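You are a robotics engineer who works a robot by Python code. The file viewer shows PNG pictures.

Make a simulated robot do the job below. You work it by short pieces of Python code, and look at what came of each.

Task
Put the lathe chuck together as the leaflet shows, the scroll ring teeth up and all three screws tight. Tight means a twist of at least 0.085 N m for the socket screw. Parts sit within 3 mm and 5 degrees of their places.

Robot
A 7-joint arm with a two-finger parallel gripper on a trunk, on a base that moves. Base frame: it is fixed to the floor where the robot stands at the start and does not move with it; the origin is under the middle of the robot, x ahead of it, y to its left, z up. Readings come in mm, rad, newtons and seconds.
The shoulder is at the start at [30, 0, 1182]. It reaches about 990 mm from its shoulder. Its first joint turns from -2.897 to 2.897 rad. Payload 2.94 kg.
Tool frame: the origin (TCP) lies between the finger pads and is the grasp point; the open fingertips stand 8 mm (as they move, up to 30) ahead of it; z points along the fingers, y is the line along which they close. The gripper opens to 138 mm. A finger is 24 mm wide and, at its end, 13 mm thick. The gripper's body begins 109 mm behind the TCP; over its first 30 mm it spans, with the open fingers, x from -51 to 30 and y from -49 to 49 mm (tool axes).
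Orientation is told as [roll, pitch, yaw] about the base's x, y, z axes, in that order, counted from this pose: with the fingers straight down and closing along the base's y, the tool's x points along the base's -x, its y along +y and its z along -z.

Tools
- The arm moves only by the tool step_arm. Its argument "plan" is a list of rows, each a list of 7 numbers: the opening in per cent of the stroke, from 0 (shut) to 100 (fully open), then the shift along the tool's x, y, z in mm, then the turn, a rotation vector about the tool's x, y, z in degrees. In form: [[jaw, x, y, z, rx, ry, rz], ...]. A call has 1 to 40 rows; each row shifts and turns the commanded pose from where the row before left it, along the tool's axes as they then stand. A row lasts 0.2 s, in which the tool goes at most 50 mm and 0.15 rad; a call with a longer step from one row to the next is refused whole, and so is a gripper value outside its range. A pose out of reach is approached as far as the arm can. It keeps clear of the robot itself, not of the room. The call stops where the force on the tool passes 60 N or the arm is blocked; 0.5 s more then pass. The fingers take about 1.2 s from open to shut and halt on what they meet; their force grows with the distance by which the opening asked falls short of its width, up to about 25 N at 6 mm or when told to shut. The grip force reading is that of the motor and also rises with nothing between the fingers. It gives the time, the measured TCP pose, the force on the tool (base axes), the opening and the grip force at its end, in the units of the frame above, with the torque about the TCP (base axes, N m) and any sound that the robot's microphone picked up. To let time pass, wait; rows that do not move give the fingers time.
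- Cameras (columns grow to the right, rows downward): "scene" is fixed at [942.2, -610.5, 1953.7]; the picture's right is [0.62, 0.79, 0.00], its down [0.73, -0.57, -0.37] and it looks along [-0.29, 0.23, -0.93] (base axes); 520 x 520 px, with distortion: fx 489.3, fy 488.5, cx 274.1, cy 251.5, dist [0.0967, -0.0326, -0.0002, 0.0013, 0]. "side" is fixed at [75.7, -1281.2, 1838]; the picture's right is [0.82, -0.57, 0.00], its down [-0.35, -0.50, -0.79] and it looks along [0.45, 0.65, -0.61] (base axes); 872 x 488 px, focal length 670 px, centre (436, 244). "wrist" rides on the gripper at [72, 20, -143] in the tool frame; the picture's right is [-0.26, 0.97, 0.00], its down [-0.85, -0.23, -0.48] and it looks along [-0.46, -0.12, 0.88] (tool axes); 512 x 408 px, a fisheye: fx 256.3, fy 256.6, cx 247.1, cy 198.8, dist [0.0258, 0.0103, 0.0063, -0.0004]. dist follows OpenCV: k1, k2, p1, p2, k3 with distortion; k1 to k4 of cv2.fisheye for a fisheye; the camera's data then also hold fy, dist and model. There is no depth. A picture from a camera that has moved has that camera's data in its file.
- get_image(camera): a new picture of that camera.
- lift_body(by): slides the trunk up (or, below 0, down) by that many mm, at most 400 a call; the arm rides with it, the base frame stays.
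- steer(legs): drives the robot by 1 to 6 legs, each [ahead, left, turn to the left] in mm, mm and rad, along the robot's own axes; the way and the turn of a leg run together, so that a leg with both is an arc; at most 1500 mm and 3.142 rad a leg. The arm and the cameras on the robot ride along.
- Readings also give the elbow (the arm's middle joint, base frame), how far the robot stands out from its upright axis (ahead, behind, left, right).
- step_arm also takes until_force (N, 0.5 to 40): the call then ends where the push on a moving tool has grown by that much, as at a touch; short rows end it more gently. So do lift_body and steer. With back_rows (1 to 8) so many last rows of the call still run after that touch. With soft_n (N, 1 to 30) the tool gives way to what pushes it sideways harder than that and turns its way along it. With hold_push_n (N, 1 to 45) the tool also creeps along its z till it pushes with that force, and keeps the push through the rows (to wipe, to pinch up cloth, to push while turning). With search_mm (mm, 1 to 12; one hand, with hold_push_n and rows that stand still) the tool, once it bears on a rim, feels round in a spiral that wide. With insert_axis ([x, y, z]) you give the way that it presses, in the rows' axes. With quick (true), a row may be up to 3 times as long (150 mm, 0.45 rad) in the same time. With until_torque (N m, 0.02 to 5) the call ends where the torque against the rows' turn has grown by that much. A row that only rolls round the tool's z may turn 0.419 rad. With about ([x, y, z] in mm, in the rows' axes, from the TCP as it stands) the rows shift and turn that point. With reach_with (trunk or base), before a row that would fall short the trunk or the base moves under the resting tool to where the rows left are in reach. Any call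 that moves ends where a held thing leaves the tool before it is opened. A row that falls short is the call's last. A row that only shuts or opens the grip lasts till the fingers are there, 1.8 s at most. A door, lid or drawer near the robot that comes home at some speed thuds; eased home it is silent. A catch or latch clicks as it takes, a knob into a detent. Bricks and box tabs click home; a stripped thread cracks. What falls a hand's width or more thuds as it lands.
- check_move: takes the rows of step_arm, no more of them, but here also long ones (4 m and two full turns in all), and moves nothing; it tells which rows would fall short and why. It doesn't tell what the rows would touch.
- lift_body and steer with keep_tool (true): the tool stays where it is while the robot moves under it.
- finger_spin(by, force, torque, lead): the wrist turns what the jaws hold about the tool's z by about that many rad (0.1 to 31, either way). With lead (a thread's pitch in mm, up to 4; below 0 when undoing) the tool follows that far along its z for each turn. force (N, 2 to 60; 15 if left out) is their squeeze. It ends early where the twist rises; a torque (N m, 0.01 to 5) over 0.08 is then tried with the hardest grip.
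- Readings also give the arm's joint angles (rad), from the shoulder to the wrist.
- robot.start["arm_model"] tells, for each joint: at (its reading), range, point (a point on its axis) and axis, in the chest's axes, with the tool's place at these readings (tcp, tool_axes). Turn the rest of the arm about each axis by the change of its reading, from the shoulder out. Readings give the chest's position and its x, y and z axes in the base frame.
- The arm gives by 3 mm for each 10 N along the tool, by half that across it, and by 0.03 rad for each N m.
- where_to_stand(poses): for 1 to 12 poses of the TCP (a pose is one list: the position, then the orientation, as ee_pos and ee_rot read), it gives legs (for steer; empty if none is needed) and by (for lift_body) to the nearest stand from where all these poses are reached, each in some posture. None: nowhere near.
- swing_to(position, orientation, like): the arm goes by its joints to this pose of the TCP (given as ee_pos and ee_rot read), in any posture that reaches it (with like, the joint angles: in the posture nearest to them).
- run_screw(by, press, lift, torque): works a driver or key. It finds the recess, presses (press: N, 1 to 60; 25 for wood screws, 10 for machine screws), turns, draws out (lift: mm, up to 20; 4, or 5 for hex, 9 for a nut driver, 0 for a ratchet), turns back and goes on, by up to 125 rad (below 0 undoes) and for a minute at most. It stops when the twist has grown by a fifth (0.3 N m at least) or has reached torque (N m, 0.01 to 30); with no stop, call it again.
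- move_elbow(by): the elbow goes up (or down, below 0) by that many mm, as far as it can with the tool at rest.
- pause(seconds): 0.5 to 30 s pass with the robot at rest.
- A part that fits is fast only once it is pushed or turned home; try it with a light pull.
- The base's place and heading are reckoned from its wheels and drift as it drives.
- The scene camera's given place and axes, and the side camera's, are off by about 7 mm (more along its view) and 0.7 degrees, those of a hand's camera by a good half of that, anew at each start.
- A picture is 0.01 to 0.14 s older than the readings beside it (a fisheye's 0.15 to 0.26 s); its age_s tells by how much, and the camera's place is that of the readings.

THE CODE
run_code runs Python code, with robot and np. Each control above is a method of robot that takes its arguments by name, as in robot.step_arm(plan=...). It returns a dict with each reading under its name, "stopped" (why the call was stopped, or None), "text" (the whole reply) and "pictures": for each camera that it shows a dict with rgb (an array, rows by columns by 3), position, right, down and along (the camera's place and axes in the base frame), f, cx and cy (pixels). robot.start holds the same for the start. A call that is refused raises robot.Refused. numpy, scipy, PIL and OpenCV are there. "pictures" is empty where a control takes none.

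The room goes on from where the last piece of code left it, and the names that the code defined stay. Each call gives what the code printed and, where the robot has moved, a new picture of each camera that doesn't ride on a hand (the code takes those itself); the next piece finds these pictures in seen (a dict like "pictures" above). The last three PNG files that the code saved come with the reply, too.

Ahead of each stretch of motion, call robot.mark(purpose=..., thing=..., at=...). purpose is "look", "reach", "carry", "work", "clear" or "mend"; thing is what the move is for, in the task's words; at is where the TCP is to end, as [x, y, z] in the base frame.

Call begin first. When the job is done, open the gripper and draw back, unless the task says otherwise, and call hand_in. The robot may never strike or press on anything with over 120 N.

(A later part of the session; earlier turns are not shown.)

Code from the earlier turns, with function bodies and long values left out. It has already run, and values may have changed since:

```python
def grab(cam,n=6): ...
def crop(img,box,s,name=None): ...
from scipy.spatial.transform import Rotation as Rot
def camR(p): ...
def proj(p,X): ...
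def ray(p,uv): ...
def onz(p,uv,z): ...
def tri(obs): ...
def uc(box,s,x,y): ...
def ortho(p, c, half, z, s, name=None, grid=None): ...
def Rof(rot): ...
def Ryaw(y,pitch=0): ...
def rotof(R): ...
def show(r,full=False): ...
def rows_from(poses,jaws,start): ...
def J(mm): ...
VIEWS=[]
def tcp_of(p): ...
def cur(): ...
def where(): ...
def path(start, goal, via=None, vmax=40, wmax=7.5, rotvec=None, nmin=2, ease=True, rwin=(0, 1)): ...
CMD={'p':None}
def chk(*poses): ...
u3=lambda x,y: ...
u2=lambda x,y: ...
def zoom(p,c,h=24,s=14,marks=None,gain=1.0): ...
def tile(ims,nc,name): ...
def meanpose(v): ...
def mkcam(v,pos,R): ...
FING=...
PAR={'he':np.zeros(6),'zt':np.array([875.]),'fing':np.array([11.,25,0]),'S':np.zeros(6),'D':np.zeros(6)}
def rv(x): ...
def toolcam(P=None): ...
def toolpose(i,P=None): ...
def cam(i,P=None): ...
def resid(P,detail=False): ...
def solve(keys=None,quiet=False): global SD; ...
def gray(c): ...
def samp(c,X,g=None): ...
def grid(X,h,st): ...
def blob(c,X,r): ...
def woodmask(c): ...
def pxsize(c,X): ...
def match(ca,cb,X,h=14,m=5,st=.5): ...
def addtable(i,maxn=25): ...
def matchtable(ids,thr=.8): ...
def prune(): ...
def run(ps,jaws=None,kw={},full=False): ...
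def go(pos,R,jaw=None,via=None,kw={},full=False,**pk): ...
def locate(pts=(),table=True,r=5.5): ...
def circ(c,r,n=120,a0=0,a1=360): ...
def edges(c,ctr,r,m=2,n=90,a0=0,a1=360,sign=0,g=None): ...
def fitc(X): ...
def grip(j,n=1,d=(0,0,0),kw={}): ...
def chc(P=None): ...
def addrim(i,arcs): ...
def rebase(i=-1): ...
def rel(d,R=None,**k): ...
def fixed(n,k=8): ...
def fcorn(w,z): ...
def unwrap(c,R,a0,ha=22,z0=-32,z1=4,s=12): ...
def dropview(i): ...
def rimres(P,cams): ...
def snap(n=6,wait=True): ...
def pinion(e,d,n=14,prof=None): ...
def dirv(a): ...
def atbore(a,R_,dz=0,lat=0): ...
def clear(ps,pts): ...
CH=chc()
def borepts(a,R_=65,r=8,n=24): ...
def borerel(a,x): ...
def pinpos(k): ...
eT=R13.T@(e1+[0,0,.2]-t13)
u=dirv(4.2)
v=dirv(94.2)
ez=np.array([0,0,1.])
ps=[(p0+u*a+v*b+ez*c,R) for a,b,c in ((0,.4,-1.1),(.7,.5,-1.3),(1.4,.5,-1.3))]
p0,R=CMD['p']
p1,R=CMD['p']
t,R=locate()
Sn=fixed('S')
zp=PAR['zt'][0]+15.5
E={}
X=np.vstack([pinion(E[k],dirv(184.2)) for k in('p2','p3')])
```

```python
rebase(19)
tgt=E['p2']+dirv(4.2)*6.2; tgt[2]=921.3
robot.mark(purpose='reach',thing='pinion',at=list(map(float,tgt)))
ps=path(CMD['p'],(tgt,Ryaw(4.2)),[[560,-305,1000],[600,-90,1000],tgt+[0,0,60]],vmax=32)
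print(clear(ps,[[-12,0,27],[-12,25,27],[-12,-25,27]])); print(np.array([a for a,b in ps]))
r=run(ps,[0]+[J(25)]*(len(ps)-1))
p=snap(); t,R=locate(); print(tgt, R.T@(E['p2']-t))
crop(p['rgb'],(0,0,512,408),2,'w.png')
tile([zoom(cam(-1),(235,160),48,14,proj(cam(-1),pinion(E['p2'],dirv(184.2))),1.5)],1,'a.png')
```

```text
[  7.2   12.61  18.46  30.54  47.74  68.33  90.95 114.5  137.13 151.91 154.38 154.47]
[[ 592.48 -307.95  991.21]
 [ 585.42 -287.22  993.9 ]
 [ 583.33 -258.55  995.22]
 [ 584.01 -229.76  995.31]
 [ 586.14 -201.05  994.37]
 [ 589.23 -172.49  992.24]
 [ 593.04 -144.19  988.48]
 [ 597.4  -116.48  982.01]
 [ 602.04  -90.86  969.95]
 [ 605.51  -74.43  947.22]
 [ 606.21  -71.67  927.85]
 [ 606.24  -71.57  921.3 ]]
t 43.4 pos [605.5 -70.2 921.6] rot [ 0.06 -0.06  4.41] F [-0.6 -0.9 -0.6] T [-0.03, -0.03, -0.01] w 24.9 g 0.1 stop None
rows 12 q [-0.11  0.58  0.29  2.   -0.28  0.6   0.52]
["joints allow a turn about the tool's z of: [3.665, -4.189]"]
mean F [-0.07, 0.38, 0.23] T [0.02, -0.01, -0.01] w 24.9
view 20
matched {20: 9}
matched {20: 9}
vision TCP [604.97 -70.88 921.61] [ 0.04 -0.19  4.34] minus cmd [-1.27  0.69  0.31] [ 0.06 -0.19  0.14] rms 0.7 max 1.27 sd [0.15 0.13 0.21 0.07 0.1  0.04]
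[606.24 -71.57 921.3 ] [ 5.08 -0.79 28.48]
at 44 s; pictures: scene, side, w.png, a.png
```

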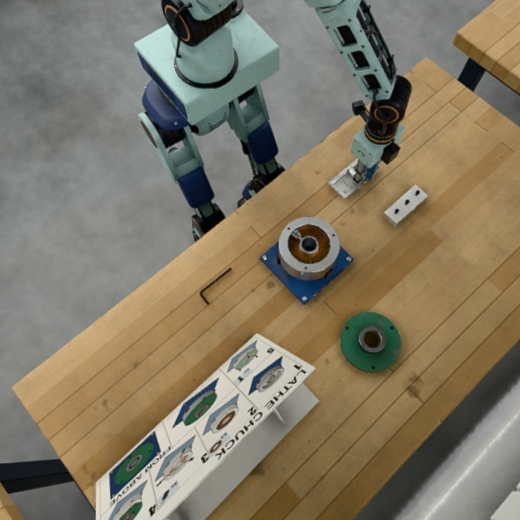

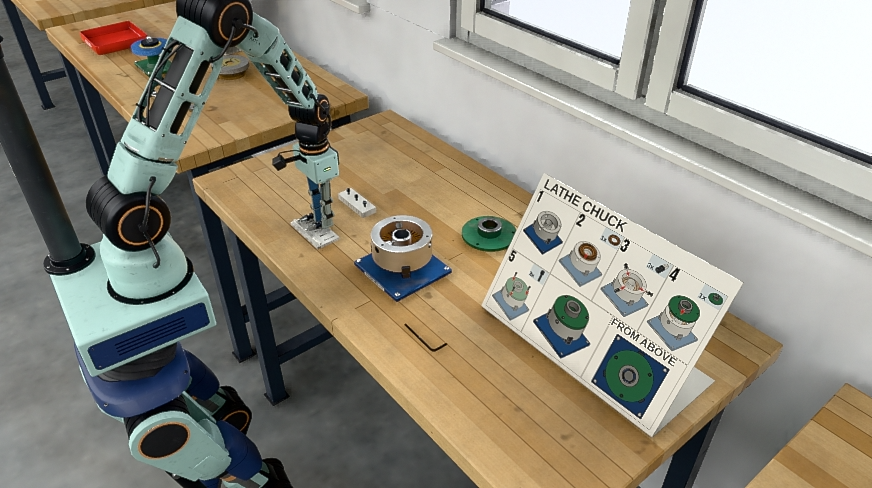

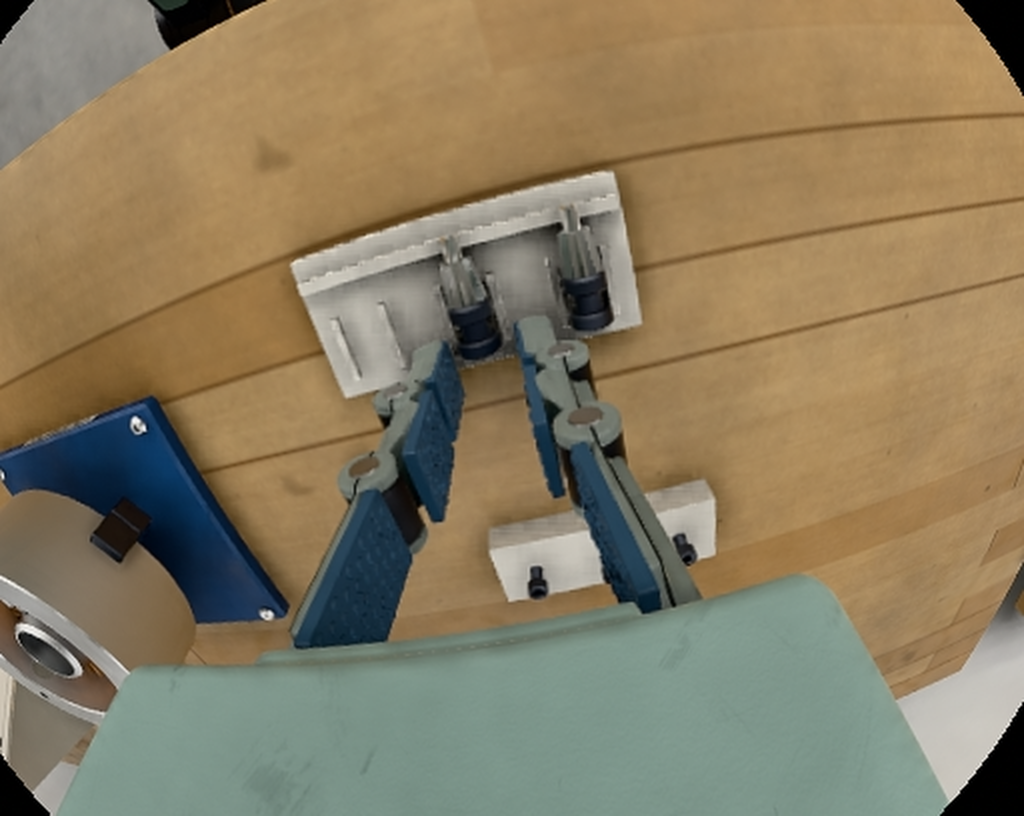

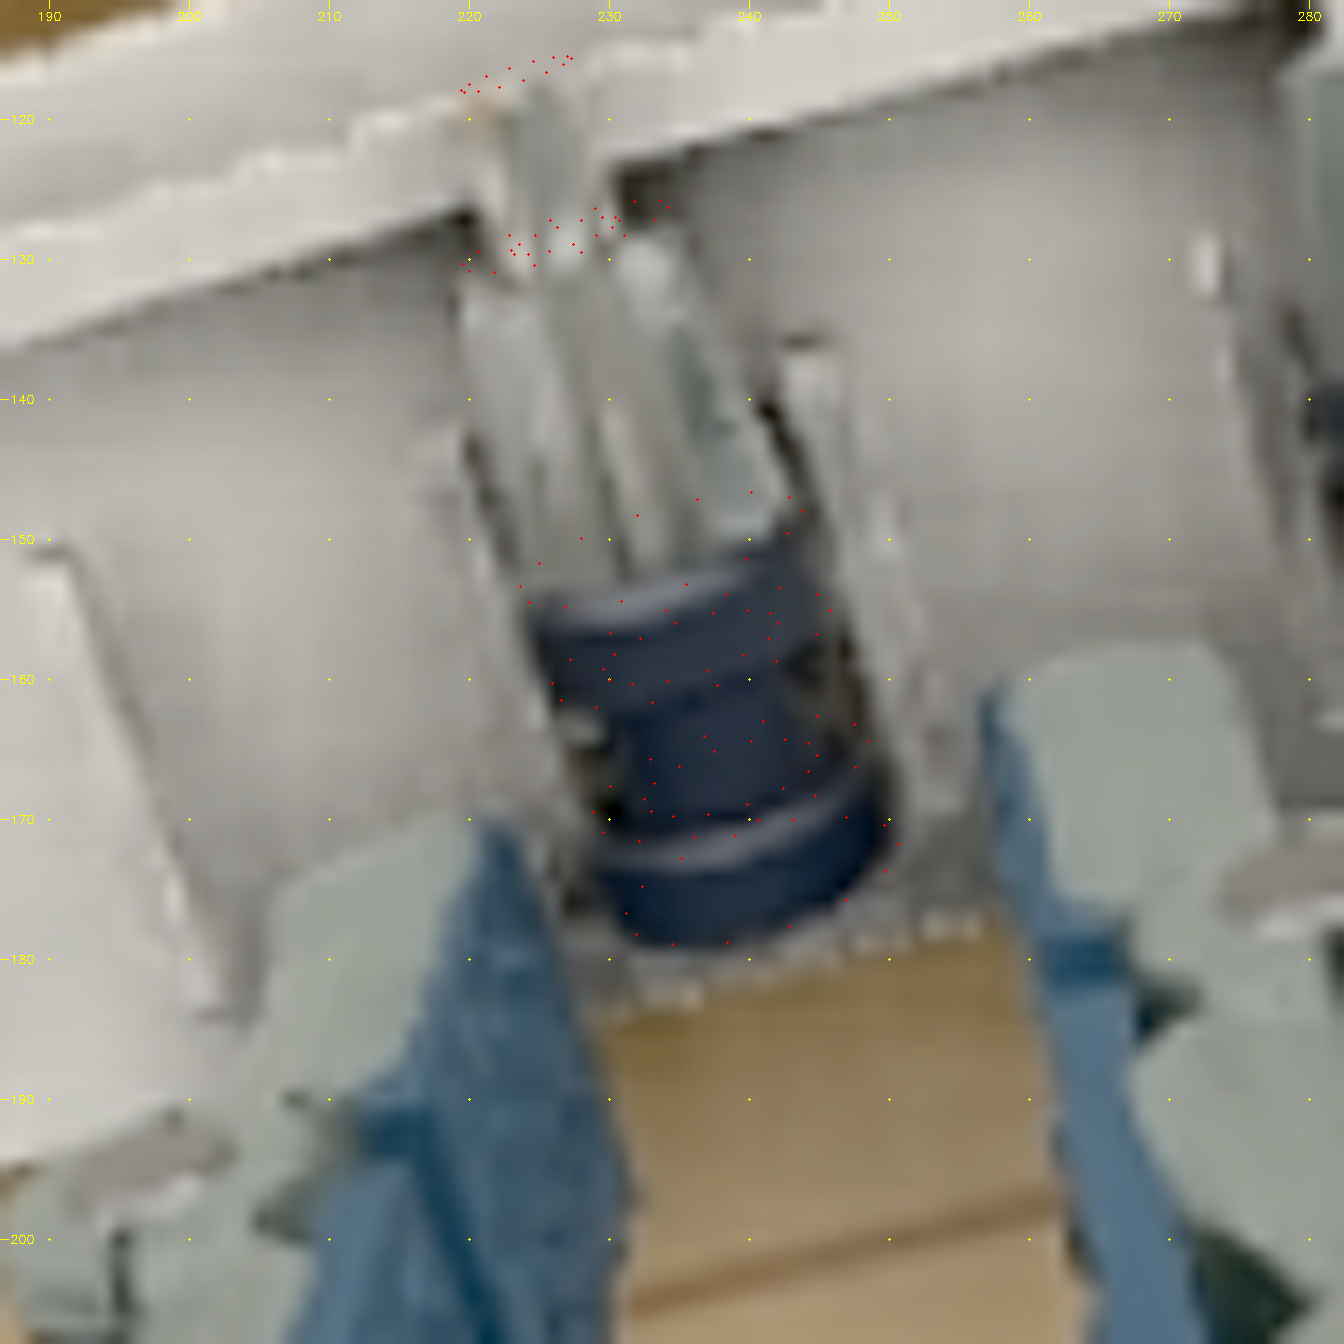

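```python
PROF=[(0,7.5),(5.2,7.5),(5.2,4.7),(13,4.7),(13,7.5),(18,7.5),(35,5.3),(35,2.8),(43.5,2.8)]
FING[24.9]=[((1,-1,0),(223.0,169.4)),((-1,-1,0),(232,196.3)),((1,1,0),(256,160.6))]
p0,R=CMD['p']; q=p0+[1.8,-.5,-.3]
r=run([(q,R),(q,R)],[J(21),0])
p=snap(); t,R=locate(); eT=R.T@(E['p2']-t); print(eT)
tile([zoom(cam(-1),(235,160),48,12,proj(cam(-1),pinion(E['p2'],dirv(184.2))),1.5)],1,'a.png')
```

```text
t 44.6 pos [607.1 -72.4 921.6] rot [ 0.06 -0.17  4.41] F [-0.3  0.2  0.6] T [0.03, 0.0, -0.03] w 15.9 g 24.4 stop None
rows 2 q [-0.11  0.58  0.29  1.99 -0.28  0.6   0.51]
["joints allow a turn about the tool's z of: [3.665, -4.189]"]
mean F [0.25, 0.18, 0.08] T [-0.03, -0.03, 0.01] w 15.9
view 21
matched {21: 7}
matched {21: 7}
vision TCP [607.34 -71.27 920.5 ] [ 0.11 -0.11  4.34] minus cmd [-0.71  0.8  -0.5 ] [ 0.12 -0.1   0.14] rms 0.48 max 0.79 sd [0.15 0.16 0.27 0.1  0.11 0.04]
[ 7.36 -0.25 27.38]
at 45 s; pictures: scene, side, a.png
```

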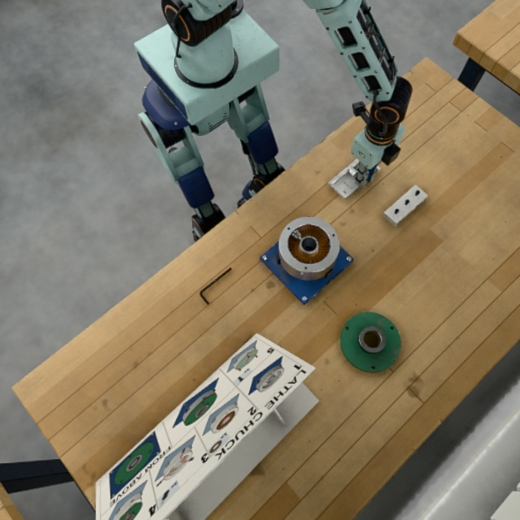

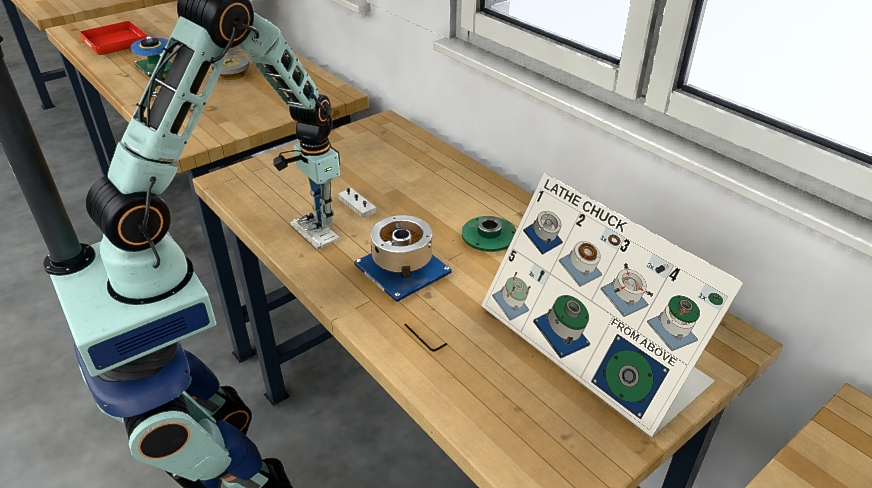

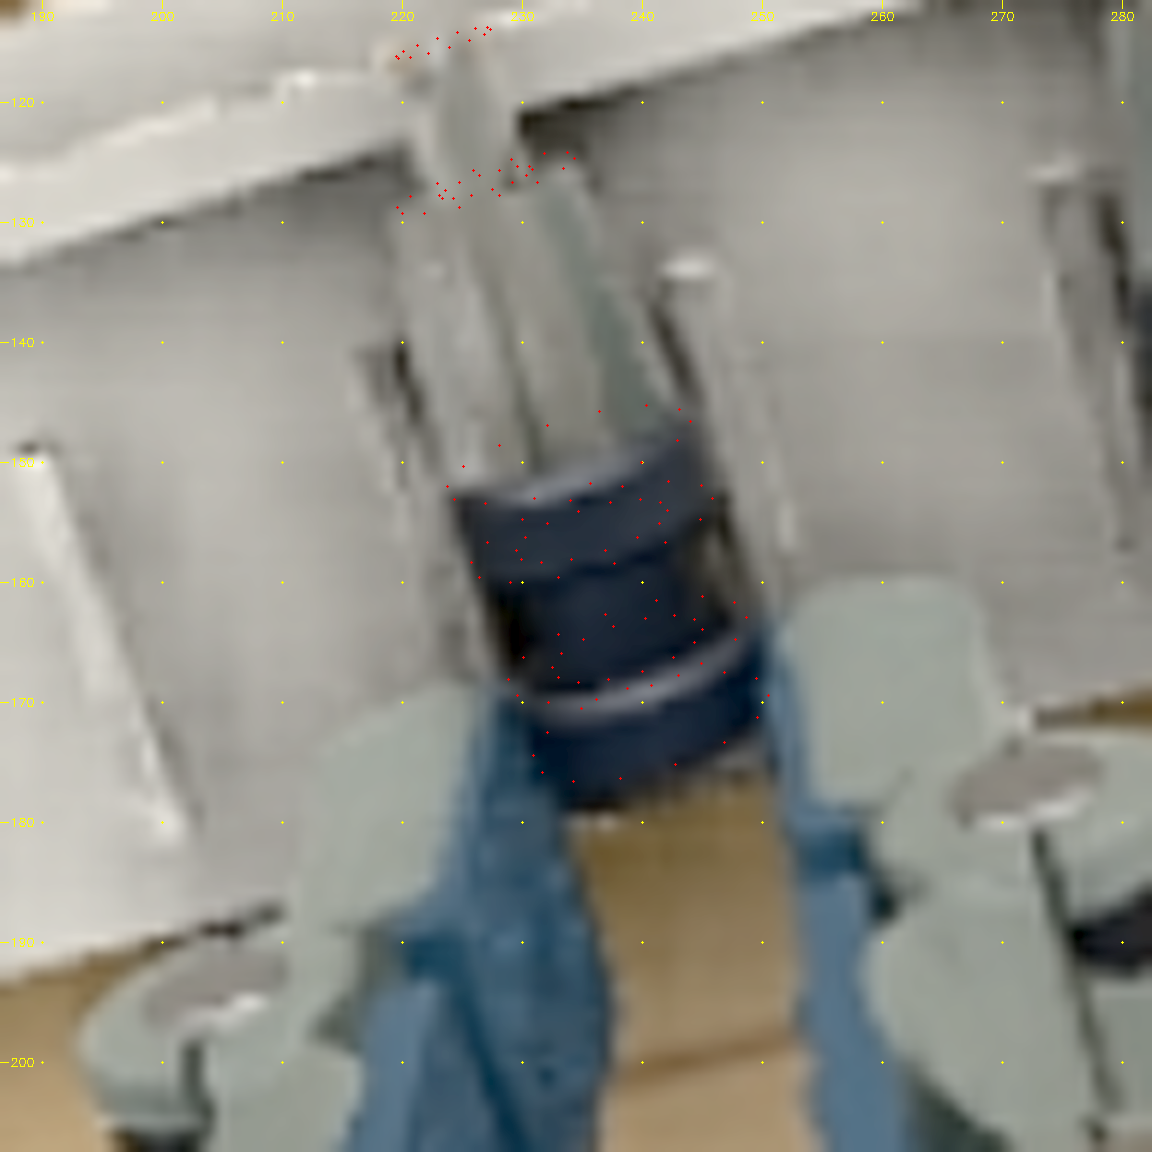

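```python
ZB=CH[2]-13.5; eT=np.array([7.0,0,27.5]); rebase(21); A=304.2
def clear3(ps,pts):
    o=[]
    for p,R in ps:
        m=1e9
        for x in pts:
            q=p+R@np.array(x,float); a=np.hypot(*(q-CH)[:2])-65; b=q[2]-CH[2]
            m=min(m,np.hypot(a,b) if a>0 and b>0 else max(a,b))
        o.append(m)
    return np.array(o)
robot.mark(purpose='carry',thing='pinion',at=list(map(float,atbore(A,77))))
goal=atbore(A,119)
ps=path(CMD['p'],(goal,Ryaw(A)),[CMD['p'][0]+[0,0,110],[720,-270,1075],atbore(A,175,60),atbore(A,140)],vmax=34)
print(clear3(ps,[[51,0,30],[40,0,33],[20,0,35],[0,22,31],[0,-22,31]])); print(np.array([a for a,b in ps]))
r=run(ps); p=snap(); crop(p['rgb'],(0,0,512,408),3,'w.png'); t,R=locate(['h2'],r=5)
print('end',borerel(A,t+R@eT),'tip',borerel(A,t+R@(eT+[43.5,0,0])))
```

```text
[159.24 151.21 131.12 105.57  77.6   50.11  28.17  26.71  26.36  27.92  27.19  23.7   18.18  12.91   9.91   3.  ]
[[ 607.74  -71.99  930.81]
 [ 611.86  -79.48  954.28]
 [ 621.73  -98.03  978.89]
 [ 633.92 -121.76  997.38]
 [ 646.97 -148.01 1011.38]
 [ 660.29 -175.67 1022.04]
 [ 673.61 -204.22 1030.04]
 [ 686.78 -233.38 1035.78]
 [ 699.69 -262.99 1039.41]
 [ 712.24 -292.94 1040.96]
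 [ 724.31 -323.11 1040.24]
 [ 735.67 -353.36 1036.75]
 [ 745.82 -383.27 1029.22]
 [ 752.59 -410.38 1013.31]
 [ 747.49 -411.72  994.47]
 [ 743.49 -406.11  992.14]]
t 48.7 pos [ 744.8 -406.6  994.5] rot [  0.29  -0.23 -55.92] F [-0.3  0.2 -0.5] T [-0.02, -0.01, 0.02] w 15.9 g 24.9 stop None
rows 16 q [ 0.34  0.74  0.03  1.4  -0.02  1.    0.67]
["joints allow a turn about the tool's z of: [2.967, -4.189]"]
mean F [-0.19, 0.06, -0.1] T [0.02, 0.01, 0.01] w 15.9
view 22
matched {22: 11}
matched {22: 12}
vision TCP [ 745.4  -406.11  993.24] [  0.23  -0.16 -55.9 ] minus cmd [ 1.9  -0.01  1.1 ] [-0.   -0.29 -0.1 ] rms 0.25 max 0.71 sd [0.16 0.15 0.21 0.07 0.05 0.03]
end [113.15   1.7    1.18] tip [69.65  1.77  1.06]
at 49 s; pictures: scene, side, w.png
```

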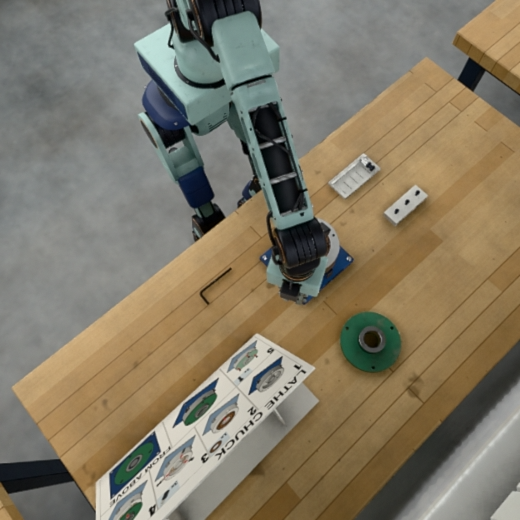

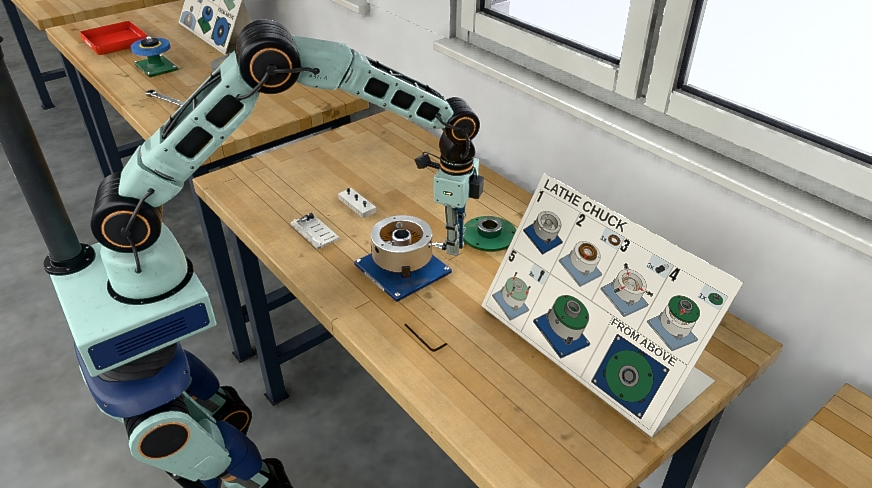

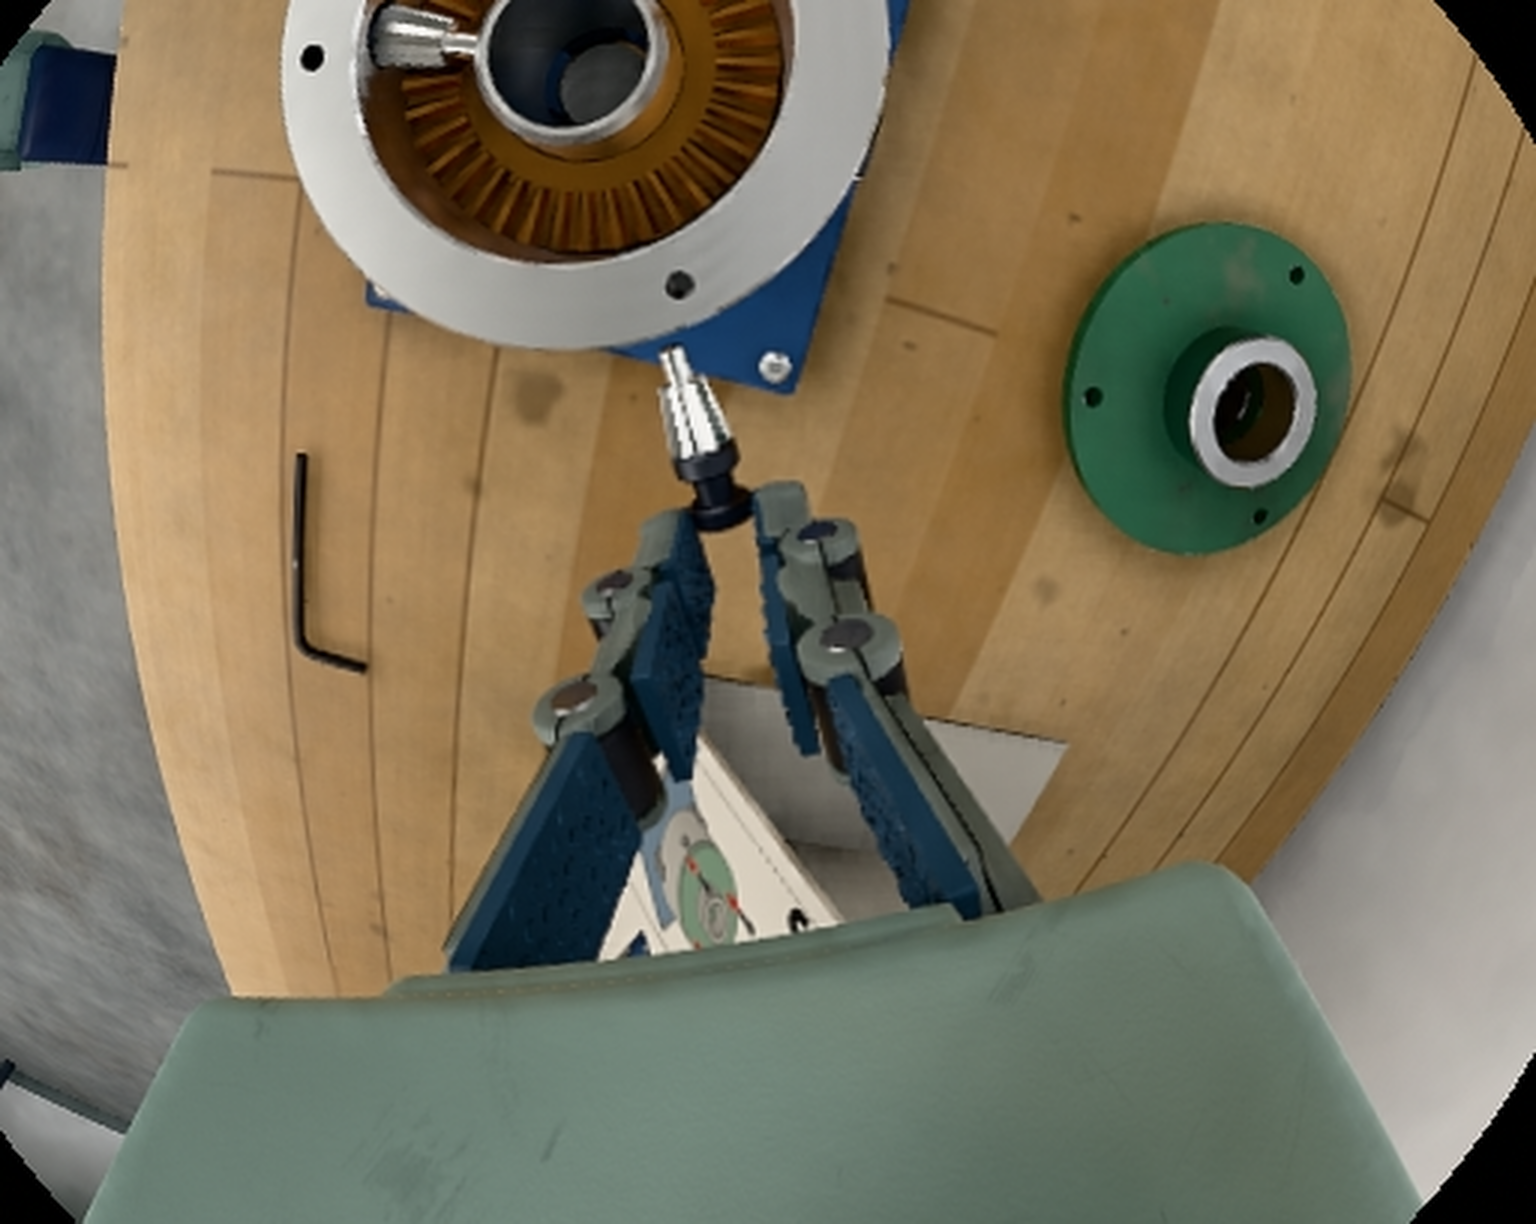

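```python
t,R=locate(['h1','h2','c1','c2','c3'],r=5)
X1=pinion(np.r_[(CH+dirv(184.2)*65.3)[:2],ZB],dirv(4.2)); X=pinion(t+R@eT,R[:,0])
z1=[zoom(cam(-1),(135,22),36,10,proj(cam(-1),X1),1.3),zoom(cam(-1),(232,143),36,10,proj(cam(-1),X),1.3)]
robot.mark(purpose='work',thing='pinion',at=list(map(float,atbore(A,76.5))))
rebase()
ps=[(atbore(A,x,eT[2]-27.6+.1,.2),Ryaw(A)) for x in (116,111,106,101,97,94)]
r=run(ps,kw=dict(until_force=5))
p=snap(); t,R=locate(['h1','h2','c1','c2','c3'],r=5)
print('end',borerel(A,t+R@eT),'tip',borerel(A,t+R@(eT+[43.5,0,0])))
X=pinion(t+R@eT,R[:,0]); Dn=fixed('D')
tile(z1+[zoom(cam(-1),(232,143),36,10,proj(cam(-1),X),1.3),zoom(Dn,proj(Dn,X.mean(0)),18,20,proj(Dn,X))],2,'a.png')
```

```text
matched {22: 12}
matched {22: 12}
vision TCP [ 745.33 -406.09  993.4 ] [  0.23  -0.16 -55.9 ] minus cmd [1.83 0.02 1.26] [ 0.   -0.28 -0.1 ] rms 0.41 max 1.38 sd [0.15 0.12 0.18 0.06 0.05 0.03]
t 50.8 pos [ 729.  -384.9  991.4] rot [ -0.23  -0.34 -55.69] F [ 0.1  0.5 -0.2] T [-0.03, 0.0, -0.03] w 15.9 g 24.8 stop None
rows 6 q [ 0.31  0.69  0.02  1.5  -0.03  0.96  0.7 ]
["joints allow a turn about the tool's z of: [2.967, -4.363]"]
mean F [0.02, 0.48, -0.31] T [-0.01, -0.04, 0.0] w 15.9
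view 23
matched {23: 12}
matched {23: 11}
vision TCP [ 728.83 -385.9   991.16] [ -0.25  -0.23 -55.89] minus cmd [-0.77 -0.58 -0.98] [-0.33  0.08 -0.09] rms 0.45 max 1.26 sd [0.14 0.13 0.2  0.07 0.05 0.03]
end [87.16 -0.87 -0.91] tip [43.66 -0.81 -1.09]
at 51 s; pictures: scene, side, a.png
```

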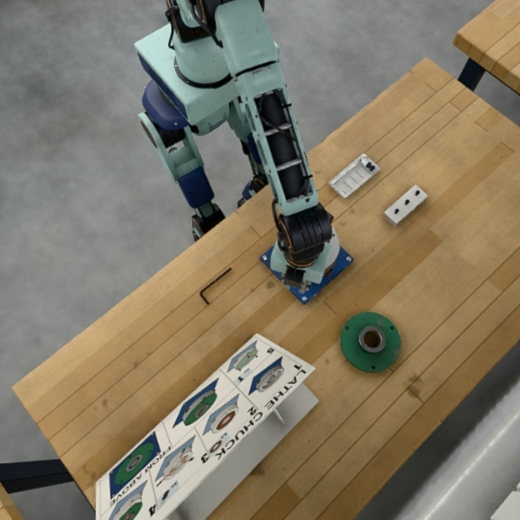

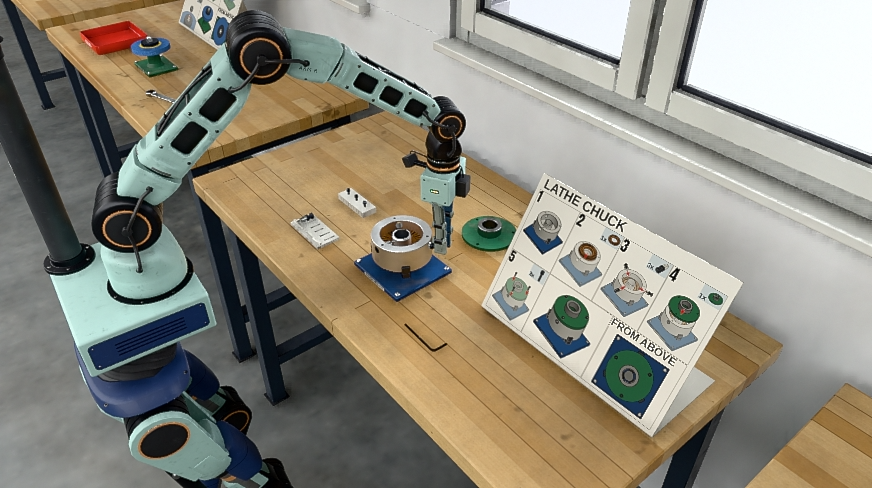

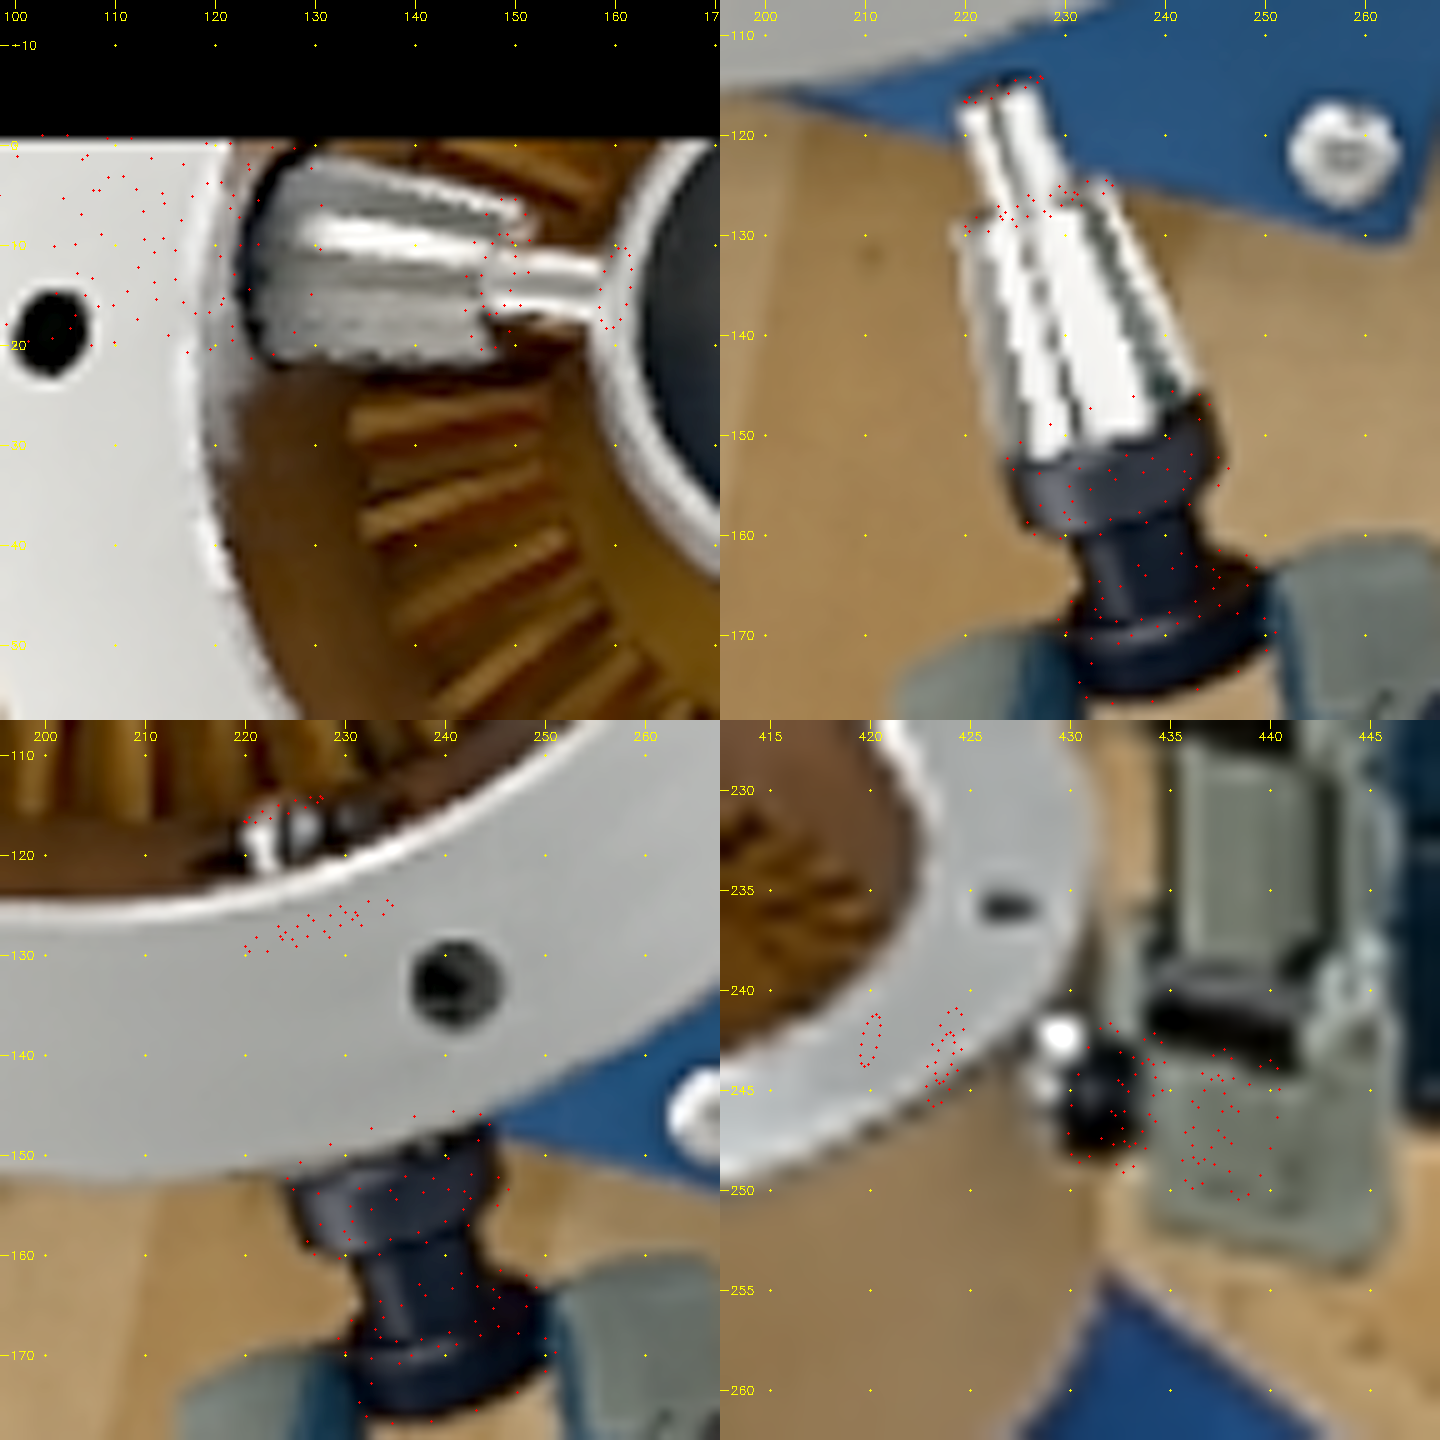

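```python
def rebase(i=-1,g=1.):
    if i<0: i+=len(VIEWS)
    t,R=toolpose(i); p,Q=CMD['p']
    CMD['p']=(p+g*(t-p),Rot.from_rotvec(g*Rot.from_matrix(R@Q.T).as_rotvec()).as_matrix()@Q)
rebase(g=.75)
ps=[(atbore(A,x,eT[2]-27.6,0),Ryaw(A)) for x in (92,89.5,86,83,80,78.3,76.7)]
r=run(ps,kw=dict(until_force=6))
p=snap(); t,R=locate(['h1','h2','c1','c2','c3'],r=5)
print('end',borerel(A,t+R@eT),'tip',borerel(A,t+R@(eT+[43.5,0,0])))
X=pinion(t+R@eT,R[:,0])
tile([zoom(cam(-1),(232,143),40,12,proj(cam(-1),X),1.3)],1,'a.png')
```

```text
t 53.2 pos [ 720.6 -370.8  992.4] rot [  0.06   0.23 -55.81] F [ 1.4 -1.5 -3.4] T [-0.05, -0.06, -0.03] w 15.9 g 24.7 stop None
rows 7 q [ 0.3   0.66  0.03  1.55 -0.02  0.94  0.71]
["joints allow a turn about the tool's z of: [2.967, -4.363]"]
mean F [0.45, -0.44, -3.05] T [-0.06, -0.04, -0.02] w 15.9
view 24
matched {24: 10}
matched {24: 10}
vision TCP [ 719.61 -371.17  991.81] [  0.05   0.18 -55.88] minus cmd [-0.11 -0.05 -0.23] [ 0.18  0.06 -0.08] rms 0.49 max 1.24 sd [0.15 0.13 0.2  0.07 0.05 0.03]
end [69.59 -0.08 -0.21] tip [26.09 -0.02 -0.08]
at 54 s; pictures: scene, side, a.png
```

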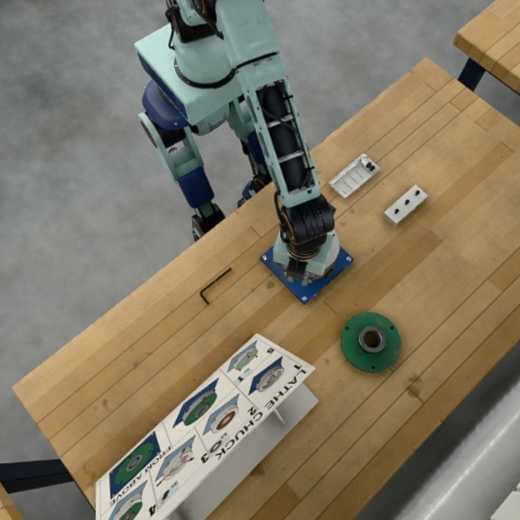

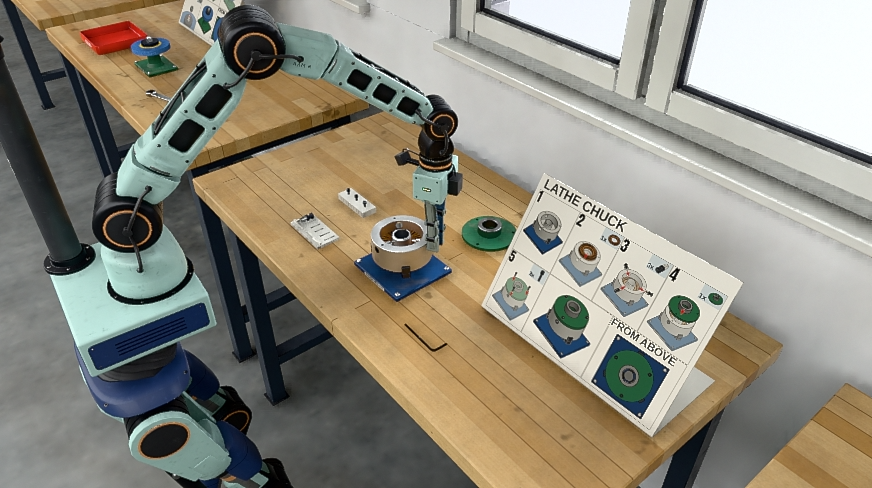

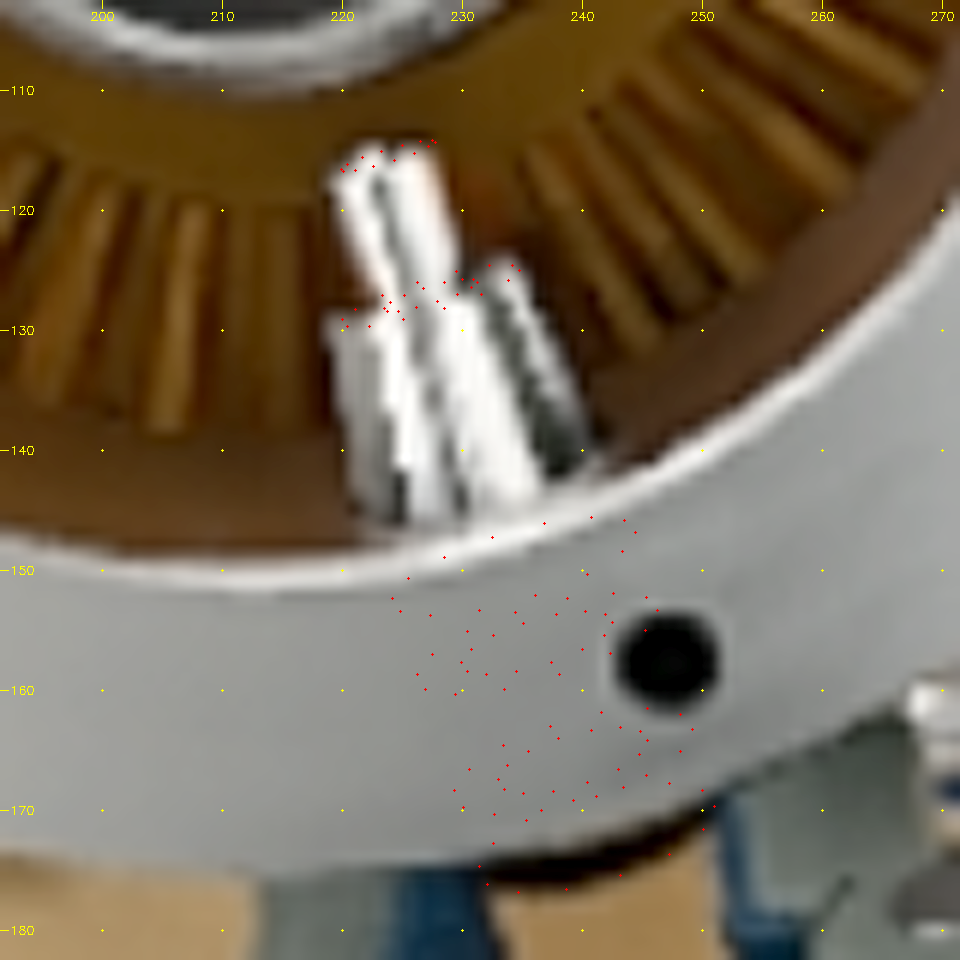

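```python
def pushhome(A,dz=0,din=0):
    u=-dirv(A); p0,R=CMD['p']; p0=p0+ez*dz+u*din
    r=run([(p0,R),(p0,R),(p0-u*4-ez*1.5,R),(p0-u*8.5-ez*3,R),(p0-u*8.5-ez*3,R)],[0]+[J(21)]*3+[0])
    p1,R=CMD['p']
    r=run([(p1+u*a,R) for a in (2.5,4.5,6,7,8,9,10)],kw=dict(until_force=7)); CMD['ok']=False
pushhome(A,-1,.4)
p=snap(); t,R=locate(['h1','h2','c1','c2','c3'],r=5)
print('tcp',borerel(A,t))
X=np.vstack([pinion(np.r_[(CH+dirv(a)*65.)[:2],ZB],-dirv(a)) for a in (184.2,304.2)])
tile([zoom(cam(-1),(190,110),100,6,proj(cam(-1),X),1.2)],1,'a.png')
```

```text
t 55.8 pos [ 724.4 -378.1  990.7] rot [  0.06   0.34 -55.92] F [-0.7  0.3  0.7] T [-0.01, -0.03, 0.01] w 0.0 g 20.4 stop None
rows 5 q [ 0.3   0.68  0.03  1.52 -0.02  0.94  0.7 ]
["joints allow a turn about the tool's z of: [2.967, -4.363]"]
t 57.4 pos [ 720.  -373.8  988.5] rot [  0.06   0.11 -55.92] F [ 2.6 -3.4 -0.1] T [-0.06, -0.05, 0.0] w 0.0 g 20.3 stop None
rows 7 q [ 0.29  0.66  0.03  1.55 -0.02  0.93  0.71]
["joints allow a turn about the tool's z of: [2.967, -4.363]"]
mean F [2.74, -3.42, -0.2] T [-0.05, -0.06, 0.01] w 0.0
view 25
matched {25: 10}
matched {25: 10}
vision TCP [ 718.96 -371.8   988.75] [  0.08   0.1  -55.99] minus cmd [ 0.31 -2.25  0.71] [ 0.13 -0.   -0.19] rms 0.41 max 0.94 sd [0.15 0.13 0.2  0.07 0.05 0.03]
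tcp [76.84 -1.01 24.21]
at 58 s; pictures: scene, side, a.png
```

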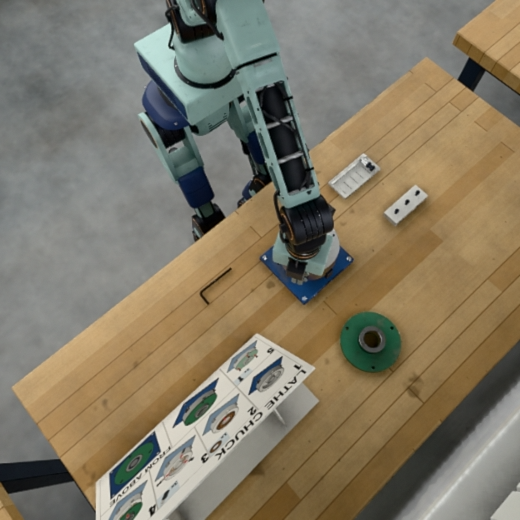

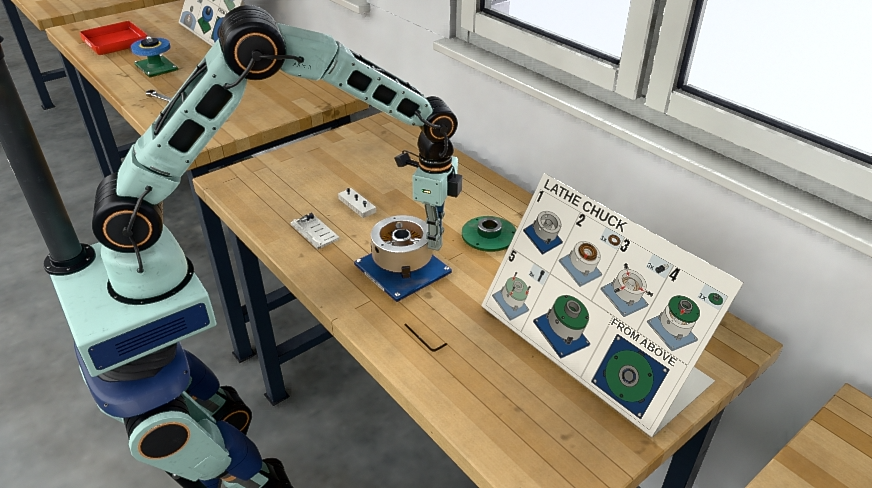

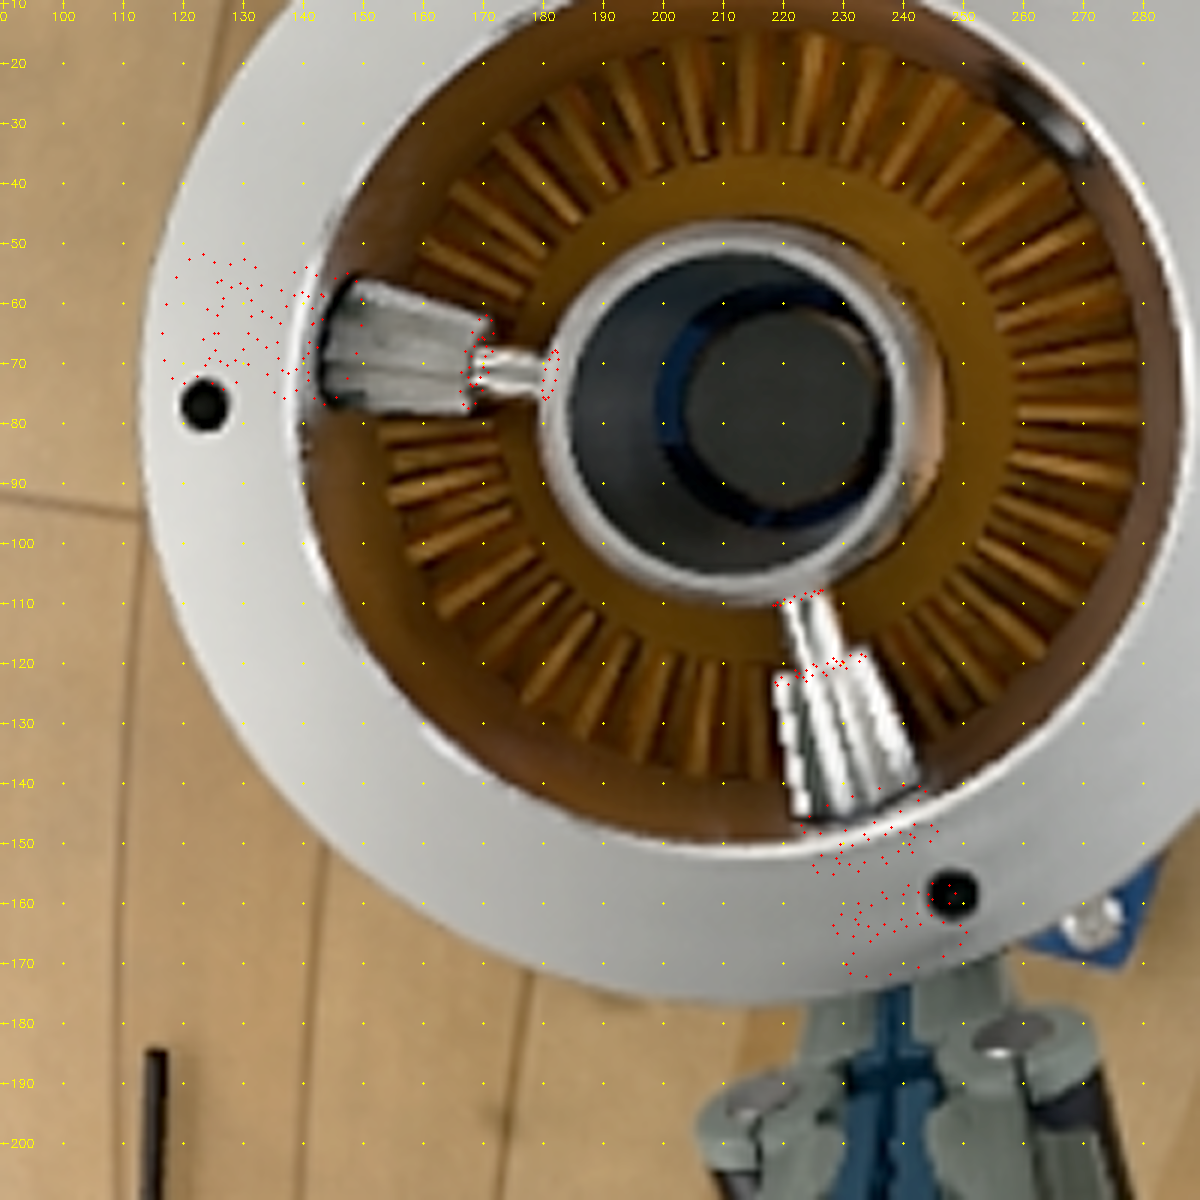

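```python
rebase(g=.3)
tgt=E['p3']+dirv(4.2)*7.3; tgt[2]=921.0
robot.mark(purpose='reach',thing='pinion',at=list(map(float,tgt)))
ps=path(CMD['p'],(tgt,Ryaw(4.2)),[atbore(A,105,70),[680,-230,1050],tgt+[0,-15,100],tgt+[0,0,50]],vmax=34)
print(clear3(ps,[[12,0,31],[12,26,31],[12,-26,31],[-12,26,31]])); print(np.array([a for a,b in ps]))
r=run(ps,[0]+[J(25)]*(len(ps)-1))
p=snap(); t,R=locate(); print(tgt, R.T@(E['p3']-t))
tile([zoom(cam(-1),(235,160),48,12,proj(cam(-1),pinion(E['p3'],dirv(184.2))),1.5)],1,'a.png')
```

```text
[  1.12  11.92  24.02  28.03  28.39  26.42  36.07  61.79  90.9  120.88 150.32 177.13 195.86 199.49 199.34]
[[ 720.64 -372.22  998.65]
 [ 719.49 -361.   1020.97]
 [ 710.57 -330.87 1033.07]
 [ 699.97 -298.93 1037.07]
 [ 688.86 -266.88 1037.44]
 [ 677.54 -234.97 1035.46]
 [ 666.11 -203.26 1031.63]
 [ 654.66 -171.82 1026.06]
 [ 643.3  -140.73 1018.63]
 [ 632.13 -110.21 1008.92]
 [ 621.43  -80.75  996.02]
 [ 611.87  -53.78  977.93]
 [ 605.48  -34.42  951.25]
 [ 604.29  -29.89  928.71]
 [ 604.27  -29.7   921.  ]]
t 61.3 pos [602.9 -30.1 922.2] rot [-0.06 -0.11  4.41] F [-0.3  0.3  0.6] T [-0.03, -0.04, 0.03] w 24.8 g 0.1 stop None
rows 15 q [-0.2   0.6   0.3   1.95 -0.29  0.62  0.61]
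["joints allow a turn about the tool's z of: [3.491, -4.189]"]
mean F [0.12, -0.04, -0.24] T [0.0, 0.01, 0.02] w 24.8
view 26
matched {26: 7}
matched {26: 7}
vision TCP [602.33 -29.75 922.29] [-0.02 -0.09  4.29] minus cmd [-1.94 -0.05  1.29] [-0.01 -0.09  0.09] rms 0.55 max 1.51 sd [0.16 0.17 0.22 0.08 0.11 0.05]
[604.27 -29.7  921.  ] [ 5.4  -0.08 29.17]
at 62 s; pictures: scene, side, a.png
```

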